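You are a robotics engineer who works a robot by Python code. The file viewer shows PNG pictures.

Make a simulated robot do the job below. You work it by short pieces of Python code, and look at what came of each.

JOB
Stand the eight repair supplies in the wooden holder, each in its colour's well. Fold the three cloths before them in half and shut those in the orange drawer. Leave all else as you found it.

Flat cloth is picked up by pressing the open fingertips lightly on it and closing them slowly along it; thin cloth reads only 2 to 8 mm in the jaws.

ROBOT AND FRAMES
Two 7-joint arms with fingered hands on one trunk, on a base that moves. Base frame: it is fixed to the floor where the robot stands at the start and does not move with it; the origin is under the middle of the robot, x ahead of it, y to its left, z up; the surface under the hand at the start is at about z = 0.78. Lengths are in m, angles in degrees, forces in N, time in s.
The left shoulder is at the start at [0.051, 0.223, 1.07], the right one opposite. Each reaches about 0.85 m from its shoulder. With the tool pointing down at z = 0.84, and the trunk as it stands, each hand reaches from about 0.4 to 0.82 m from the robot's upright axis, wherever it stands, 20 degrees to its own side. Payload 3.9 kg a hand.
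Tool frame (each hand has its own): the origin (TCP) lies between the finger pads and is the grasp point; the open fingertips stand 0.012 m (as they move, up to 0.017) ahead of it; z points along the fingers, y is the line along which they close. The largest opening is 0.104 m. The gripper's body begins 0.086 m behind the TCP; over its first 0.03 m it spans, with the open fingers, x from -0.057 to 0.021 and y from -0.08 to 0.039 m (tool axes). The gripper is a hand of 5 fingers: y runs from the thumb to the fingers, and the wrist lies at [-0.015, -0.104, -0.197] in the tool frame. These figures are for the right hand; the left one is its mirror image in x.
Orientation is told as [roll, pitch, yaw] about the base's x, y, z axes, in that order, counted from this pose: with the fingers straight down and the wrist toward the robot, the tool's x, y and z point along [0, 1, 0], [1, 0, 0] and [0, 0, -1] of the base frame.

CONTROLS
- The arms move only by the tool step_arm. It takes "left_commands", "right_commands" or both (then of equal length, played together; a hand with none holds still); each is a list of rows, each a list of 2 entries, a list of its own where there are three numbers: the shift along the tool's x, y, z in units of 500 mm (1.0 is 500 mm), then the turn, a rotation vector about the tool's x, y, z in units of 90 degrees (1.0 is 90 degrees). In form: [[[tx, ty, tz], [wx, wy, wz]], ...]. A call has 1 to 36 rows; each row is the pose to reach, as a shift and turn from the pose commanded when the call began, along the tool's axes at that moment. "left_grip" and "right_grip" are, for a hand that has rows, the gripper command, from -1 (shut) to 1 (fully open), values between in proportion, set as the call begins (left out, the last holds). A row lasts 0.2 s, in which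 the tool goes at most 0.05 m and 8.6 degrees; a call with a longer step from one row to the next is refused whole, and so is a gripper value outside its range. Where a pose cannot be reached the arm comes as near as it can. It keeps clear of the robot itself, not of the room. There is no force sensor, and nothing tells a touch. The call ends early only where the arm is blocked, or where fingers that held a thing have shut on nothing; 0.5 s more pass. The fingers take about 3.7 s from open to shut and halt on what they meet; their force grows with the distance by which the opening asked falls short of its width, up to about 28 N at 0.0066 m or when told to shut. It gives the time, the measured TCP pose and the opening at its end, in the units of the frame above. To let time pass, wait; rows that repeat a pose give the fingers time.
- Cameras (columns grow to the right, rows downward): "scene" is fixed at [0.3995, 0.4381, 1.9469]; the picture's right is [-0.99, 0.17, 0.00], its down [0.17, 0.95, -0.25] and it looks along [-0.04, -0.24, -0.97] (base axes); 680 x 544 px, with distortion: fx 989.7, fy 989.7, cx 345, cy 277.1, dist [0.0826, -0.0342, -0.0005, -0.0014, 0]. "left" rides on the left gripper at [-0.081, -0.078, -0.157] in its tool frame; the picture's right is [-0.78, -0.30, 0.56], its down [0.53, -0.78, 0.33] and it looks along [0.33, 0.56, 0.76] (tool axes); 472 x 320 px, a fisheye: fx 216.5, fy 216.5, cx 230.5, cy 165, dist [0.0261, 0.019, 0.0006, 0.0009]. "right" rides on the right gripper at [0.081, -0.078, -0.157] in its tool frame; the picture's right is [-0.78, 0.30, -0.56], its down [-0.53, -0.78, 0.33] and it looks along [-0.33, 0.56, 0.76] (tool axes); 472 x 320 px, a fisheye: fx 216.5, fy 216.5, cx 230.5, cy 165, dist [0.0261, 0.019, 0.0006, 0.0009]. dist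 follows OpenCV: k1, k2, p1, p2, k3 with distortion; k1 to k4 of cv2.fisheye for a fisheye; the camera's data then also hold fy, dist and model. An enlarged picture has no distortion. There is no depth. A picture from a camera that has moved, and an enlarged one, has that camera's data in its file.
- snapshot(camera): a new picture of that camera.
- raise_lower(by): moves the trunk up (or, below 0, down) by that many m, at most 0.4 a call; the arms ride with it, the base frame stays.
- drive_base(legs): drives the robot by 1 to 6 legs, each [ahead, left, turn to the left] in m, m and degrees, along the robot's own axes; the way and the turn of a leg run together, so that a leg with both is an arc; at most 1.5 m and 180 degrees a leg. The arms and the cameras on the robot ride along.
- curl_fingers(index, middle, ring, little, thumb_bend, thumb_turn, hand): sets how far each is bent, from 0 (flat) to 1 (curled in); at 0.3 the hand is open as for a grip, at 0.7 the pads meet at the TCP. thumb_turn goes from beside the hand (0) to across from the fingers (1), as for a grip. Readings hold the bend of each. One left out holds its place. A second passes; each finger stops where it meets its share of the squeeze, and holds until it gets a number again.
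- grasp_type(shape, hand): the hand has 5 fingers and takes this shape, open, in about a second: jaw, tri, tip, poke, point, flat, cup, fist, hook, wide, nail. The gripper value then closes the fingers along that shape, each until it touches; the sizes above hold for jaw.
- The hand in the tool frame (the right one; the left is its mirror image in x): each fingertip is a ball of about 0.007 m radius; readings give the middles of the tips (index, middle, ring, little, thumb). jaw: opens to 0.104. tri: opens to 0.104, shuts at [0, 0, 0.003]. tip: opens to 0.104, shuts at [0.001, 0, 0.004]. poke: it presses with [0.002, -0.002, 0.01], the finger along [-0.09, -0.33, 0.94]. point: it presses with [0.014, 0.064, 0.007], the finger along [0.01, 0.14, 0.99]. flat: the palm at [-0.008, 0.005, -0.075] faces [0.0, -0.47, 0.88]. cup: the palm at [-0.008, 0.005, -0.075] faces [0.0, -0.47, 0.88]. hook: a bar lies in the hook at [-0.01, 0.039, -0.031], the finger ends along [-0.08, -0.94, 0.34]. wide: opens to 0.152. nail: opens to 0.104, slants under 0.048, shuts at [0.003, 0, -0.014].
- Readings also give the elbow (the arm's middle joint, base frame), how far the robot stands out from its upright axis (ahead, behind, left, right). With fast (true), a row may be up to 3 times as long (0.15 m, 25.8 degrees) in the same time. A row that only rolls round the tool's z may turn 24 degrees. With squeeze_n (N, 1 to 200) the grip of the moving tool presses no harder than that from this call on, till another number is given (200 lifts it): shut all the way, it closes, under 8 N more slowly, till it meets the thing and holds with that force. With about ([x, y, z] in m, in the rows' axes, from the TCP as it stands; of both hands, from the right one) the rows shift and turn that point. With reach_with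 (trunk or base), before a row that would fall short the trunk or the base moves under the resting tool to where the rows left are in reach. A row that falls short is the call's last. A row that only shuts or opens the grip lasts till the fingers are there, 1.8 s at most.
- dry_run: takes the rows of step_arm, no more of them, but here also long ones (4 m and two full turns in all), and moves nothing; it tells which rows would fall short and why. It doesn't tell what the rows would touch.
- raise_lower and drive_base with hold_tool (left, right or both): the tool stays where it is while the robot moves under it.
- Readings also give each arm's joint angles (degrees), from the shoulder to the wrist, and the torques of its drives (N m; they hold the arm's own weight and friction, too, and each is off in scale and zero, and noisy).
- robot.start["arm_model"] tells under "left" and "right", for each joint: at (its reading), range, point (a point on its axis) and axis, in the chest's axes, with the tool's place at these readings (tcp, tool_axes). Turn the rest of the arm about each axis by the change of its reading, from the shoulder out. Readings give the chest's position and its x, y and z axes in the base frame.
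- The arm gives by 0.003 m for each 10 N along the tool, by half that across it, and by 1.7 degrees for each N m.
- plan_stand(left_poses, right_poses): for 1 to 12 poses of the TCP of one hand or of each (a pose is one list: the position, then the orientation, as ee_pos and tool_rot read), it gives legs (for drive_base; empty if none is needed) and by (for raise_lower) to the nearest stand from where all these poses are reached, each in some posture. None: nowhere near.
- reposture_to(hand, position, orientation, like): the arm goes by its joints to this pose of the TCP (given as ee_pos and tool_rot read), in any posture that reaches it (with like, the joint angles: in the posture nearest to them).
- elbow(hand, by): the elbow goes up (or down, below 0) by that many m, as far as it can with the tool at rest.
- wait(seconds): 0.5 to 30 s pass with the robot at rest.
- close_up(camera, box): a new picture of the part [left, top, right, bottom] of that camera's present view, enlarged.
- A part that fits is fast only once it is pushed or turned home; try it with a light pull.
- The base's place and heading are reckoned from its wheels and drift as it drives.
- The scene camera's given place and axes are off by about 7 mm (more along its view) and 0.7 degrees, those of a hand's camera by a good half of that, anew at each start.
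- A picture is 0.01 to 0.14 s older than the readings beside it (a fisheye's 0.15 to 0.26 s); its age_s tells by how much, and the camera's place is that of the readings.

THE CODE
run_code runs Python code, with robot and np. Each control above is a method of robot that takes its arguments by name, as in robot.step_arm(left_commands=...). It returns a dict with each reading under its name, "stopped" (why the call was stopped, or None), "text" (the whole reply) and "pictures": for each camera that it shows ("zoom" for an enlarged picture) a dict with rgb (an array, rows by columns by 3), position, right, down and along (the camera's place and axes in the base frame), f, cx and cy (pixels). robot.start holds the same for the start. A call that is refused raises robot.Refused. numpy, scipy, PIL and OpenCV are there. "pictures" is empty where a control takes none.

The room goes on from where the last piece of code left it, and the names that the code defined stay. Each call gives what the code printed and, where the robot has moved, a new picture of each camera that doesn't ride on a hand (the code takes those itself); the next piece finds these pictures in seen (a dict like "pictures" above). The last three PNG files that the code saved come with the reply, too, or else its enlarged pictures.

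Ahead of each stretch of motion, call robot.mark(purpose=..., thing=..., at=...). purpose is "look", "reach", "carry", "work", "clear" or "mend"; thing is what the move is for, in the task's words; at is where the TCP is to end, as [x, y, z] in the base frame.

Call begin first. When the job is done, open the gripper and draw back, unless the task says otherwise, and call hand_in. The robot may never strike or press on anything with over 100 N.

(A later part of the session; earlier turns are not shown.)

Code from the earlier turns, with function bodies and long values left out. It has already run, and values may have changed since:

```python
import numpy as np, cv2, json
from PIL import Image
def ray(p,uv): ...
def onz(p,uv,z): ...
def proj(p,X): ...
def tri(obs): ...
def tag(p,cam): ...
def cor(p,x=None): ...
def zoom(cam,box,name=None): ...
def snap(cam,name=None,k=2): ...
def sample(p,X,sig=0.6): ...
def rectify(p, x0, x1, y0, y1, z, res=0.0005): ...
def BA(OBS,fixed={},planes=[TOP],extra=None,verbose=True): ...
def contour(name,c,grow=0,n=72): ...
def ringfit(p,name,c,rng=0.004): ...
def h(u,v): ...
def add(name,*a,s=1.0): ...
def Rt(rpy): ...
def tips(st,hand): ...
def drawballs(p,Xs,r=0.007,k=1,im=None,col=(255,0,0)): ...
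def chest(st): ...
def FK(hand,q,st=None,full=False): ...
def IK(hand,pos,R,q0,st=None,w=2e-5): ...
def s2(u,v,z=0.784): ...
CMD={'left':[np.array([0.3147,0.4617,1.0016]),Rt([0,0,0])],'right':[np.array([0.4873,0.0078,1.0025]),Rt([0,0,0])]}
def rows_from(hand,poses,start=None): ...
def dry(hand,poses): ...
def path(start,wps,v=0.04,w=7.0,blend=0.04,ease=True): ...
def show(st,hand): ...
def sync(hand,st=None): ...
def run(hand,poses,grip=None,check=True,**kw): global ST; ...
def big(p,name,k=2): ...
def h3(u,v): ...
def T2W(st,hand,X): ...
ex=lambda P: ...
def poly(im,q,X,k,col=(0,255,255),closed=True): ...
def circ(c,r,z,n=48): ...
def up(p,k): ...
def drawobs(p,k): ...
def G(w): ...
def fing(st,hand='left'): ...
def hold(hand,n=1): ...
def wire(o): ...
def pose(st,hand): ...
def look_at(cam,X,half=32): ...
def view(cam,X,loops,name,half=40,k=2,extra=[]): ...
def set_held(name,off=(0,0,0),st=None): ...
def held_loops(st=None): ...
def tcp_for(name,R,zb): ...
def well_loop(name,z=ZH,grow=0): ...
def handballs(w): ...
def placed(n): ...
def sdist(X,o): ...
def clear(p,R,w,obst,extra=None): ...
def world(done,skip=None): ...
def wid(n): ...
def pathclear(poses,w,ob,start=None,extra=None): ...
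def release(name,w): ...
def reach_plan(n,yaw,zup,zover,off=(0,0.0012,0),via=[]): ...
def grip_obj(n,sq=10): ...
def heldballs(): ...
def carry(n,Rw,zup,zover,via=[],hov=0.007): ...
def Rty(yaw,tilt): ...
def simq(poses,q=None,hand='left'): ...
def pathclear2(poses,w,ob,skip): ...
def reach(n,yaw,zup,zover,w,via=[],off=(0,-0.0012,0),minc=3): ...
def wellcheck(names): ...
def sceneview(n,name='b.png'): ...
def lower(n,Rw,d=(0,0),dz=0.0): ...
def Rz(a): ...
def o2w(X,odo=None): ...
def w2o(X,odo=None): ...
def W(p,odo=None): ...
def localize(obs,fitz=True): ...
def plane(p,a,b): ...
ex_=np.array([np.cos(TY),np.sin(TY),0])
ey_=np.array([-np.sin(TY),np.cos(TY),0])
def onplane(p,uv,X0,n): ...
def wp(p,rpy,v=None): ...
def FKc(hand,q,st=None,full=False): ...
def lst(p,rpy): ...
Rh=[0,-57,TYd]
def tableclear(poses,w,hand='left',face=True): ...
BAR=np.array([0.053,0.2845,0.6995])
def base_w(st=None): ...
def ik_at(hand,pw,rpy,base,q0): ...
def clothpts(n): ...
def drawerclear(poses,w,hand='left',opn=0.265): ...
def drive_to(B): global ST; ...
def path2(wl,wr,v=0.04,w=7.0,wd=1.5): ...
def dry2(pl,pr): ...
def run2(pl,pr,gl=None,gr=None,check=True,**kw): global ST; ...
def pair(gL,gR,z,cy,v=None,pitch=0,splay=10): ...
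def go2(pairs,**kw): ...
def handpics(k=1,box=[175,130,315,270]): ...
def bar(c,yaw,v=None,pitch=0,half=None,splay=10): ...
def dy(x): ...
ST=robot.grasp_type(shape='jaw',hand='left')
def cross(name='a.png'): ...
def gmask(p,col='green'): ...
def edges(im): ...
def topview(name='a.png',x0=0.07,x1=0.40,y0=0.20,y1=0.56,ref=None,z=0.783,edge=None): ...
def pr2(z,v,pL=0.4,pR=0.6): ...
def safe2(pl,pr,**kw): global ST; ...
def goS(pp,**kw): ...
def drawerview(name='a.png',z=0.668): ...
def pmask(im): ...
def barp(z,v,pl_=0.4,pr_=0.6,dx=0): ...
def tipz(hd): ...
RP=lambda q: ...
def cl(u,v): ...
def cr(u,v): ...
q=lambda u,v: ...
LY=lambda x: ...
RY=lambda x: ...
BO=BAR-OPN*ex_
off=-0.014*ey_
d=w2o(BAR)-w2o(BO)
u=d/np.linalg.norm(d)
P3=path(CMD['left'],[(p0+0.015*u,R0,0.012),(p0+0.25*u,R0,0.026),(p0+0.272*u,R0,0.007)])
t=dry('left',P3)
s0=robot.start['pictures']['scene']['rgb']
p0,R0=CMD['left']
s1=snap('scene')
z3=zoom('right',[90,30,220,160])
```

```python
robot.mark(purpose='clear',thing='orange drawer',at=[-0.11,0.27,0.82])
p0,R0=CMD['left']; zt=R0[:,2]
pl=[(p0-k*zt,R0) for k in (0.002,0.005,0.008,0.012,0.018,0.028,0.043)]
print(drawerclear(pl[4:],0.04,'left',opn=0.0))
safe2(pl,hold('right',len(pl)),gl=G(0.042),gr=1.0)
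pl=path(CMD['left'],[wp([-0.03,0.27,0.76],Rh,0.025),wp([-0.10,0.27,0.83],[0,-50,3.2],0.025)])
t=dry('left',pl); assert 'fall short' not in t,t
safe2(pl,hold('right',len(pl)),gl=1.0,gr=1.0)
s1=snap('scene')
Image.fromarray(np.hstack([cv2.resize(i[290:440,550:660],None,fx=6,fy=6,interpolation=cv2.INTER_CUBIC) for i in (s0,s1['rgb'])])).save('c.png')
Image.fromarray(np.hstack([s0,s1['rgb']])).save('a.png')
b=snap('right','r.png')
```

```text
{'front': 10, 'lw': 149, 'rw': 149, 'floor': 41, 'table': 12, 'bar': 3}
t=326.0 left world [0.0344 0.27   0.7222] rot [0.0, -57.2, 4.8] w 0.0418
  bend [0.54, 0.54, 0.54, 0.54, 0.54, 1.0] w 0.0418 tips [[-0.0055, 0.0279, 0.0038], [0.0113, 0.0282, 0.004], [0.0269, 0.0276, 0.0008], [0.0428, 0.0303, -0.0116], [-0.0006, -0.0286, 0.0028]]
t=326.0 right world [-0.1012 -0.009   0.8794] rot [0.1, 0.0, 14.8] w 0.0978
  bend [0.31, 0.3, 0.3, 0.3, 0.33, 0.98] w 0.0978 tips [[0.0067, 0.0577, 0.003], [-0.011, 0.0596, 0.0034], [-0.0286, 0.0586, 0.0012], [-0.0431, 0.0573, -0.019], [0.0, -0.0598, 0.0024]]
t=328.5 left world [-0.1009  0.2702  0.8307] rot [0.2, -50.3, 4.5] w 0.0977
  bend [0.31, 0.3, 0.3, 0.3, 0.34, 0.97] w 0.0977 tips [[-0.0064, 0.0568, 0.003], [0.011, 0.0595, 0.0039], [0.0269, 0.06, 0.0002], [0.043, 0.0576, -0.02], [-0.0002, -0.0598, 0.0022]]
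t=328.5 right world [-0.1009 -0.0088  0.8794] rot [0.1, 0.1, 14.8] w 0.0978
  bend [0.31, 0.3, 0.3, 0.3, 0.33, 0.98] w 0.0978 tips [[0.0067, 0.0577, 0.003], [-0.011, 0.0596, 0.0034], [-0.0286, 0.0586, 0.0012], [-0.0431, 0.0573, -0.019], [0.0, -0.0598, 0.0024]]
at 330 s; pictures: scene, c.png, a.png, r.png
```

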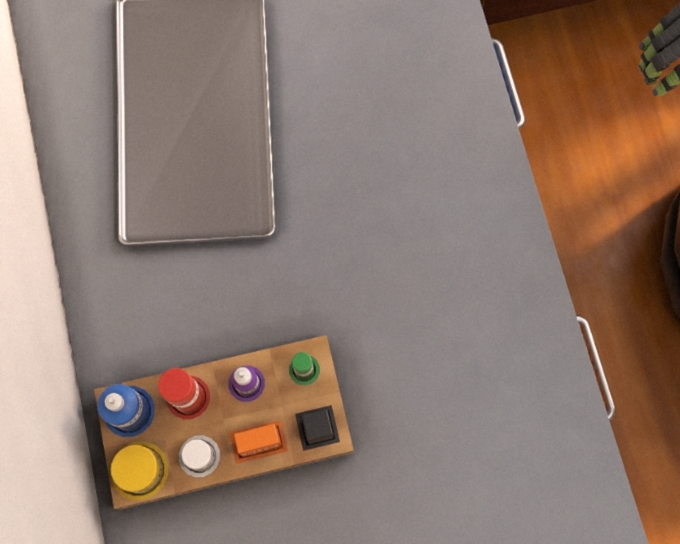

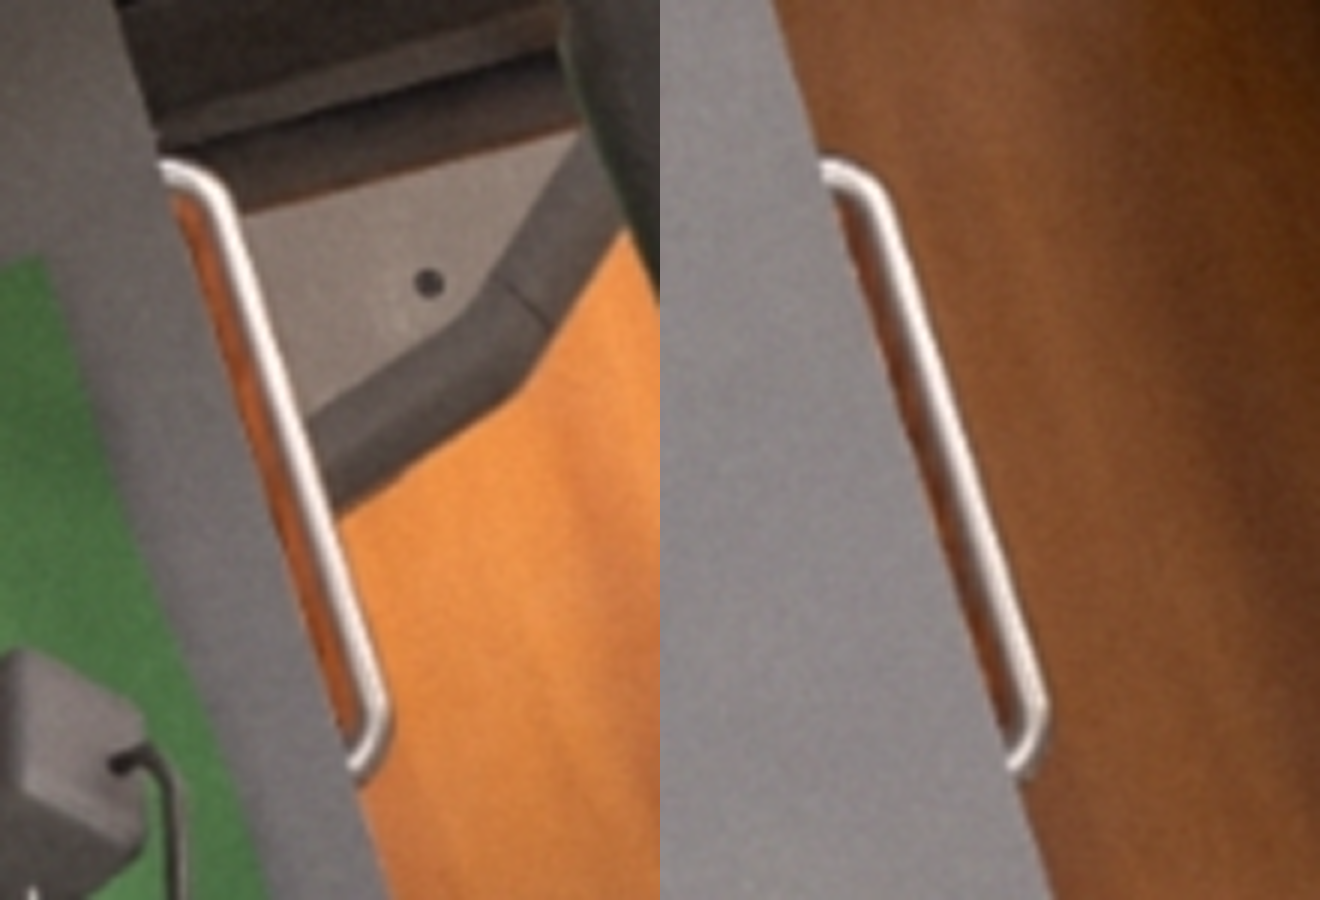

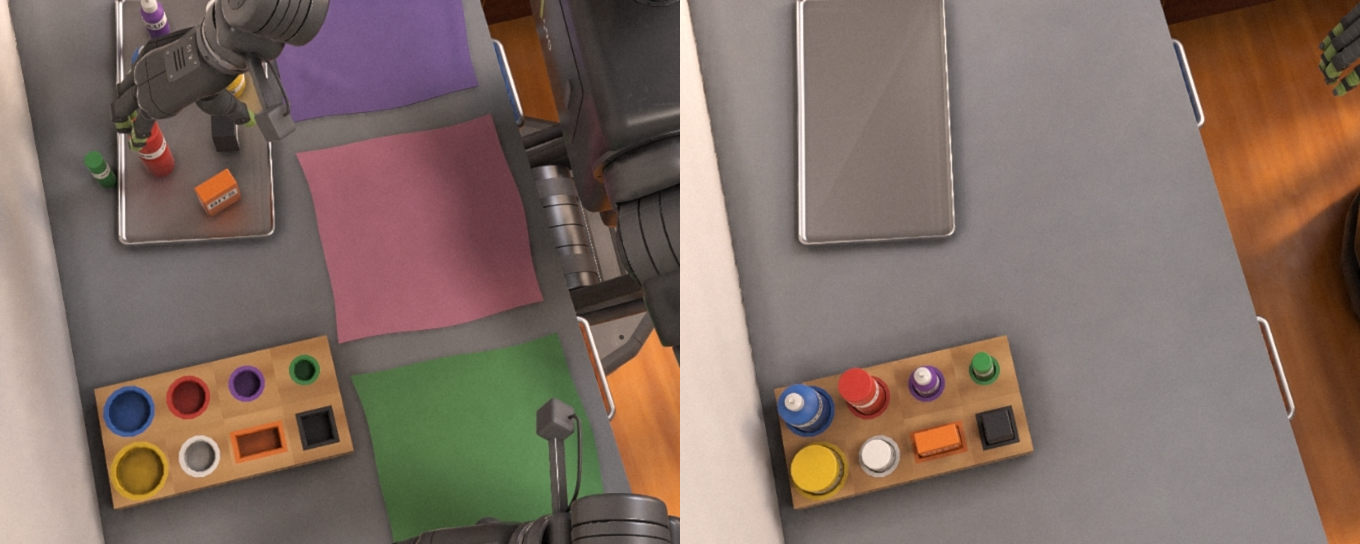

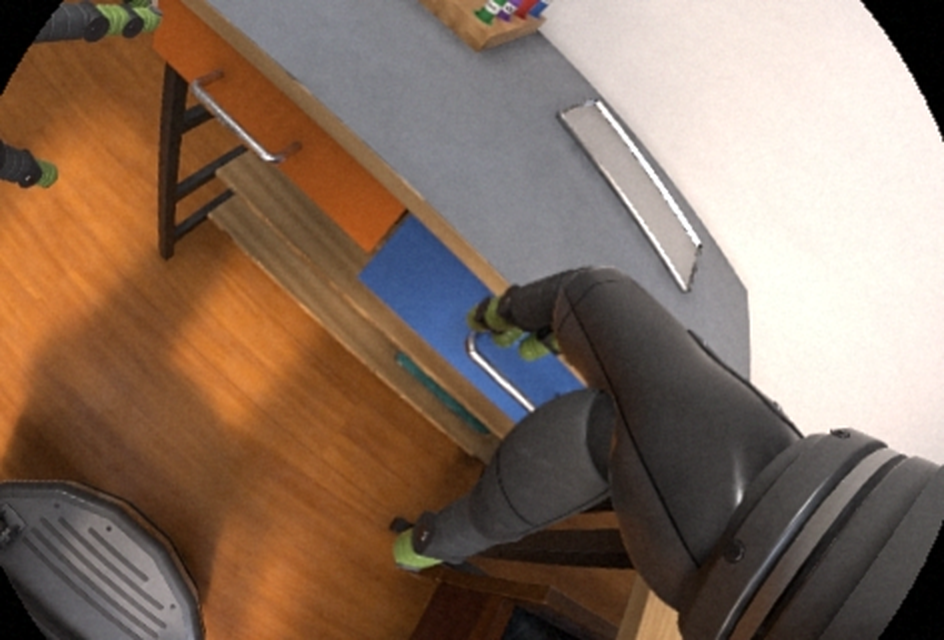

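Request:
hand_in()

```text
Handed in.
```

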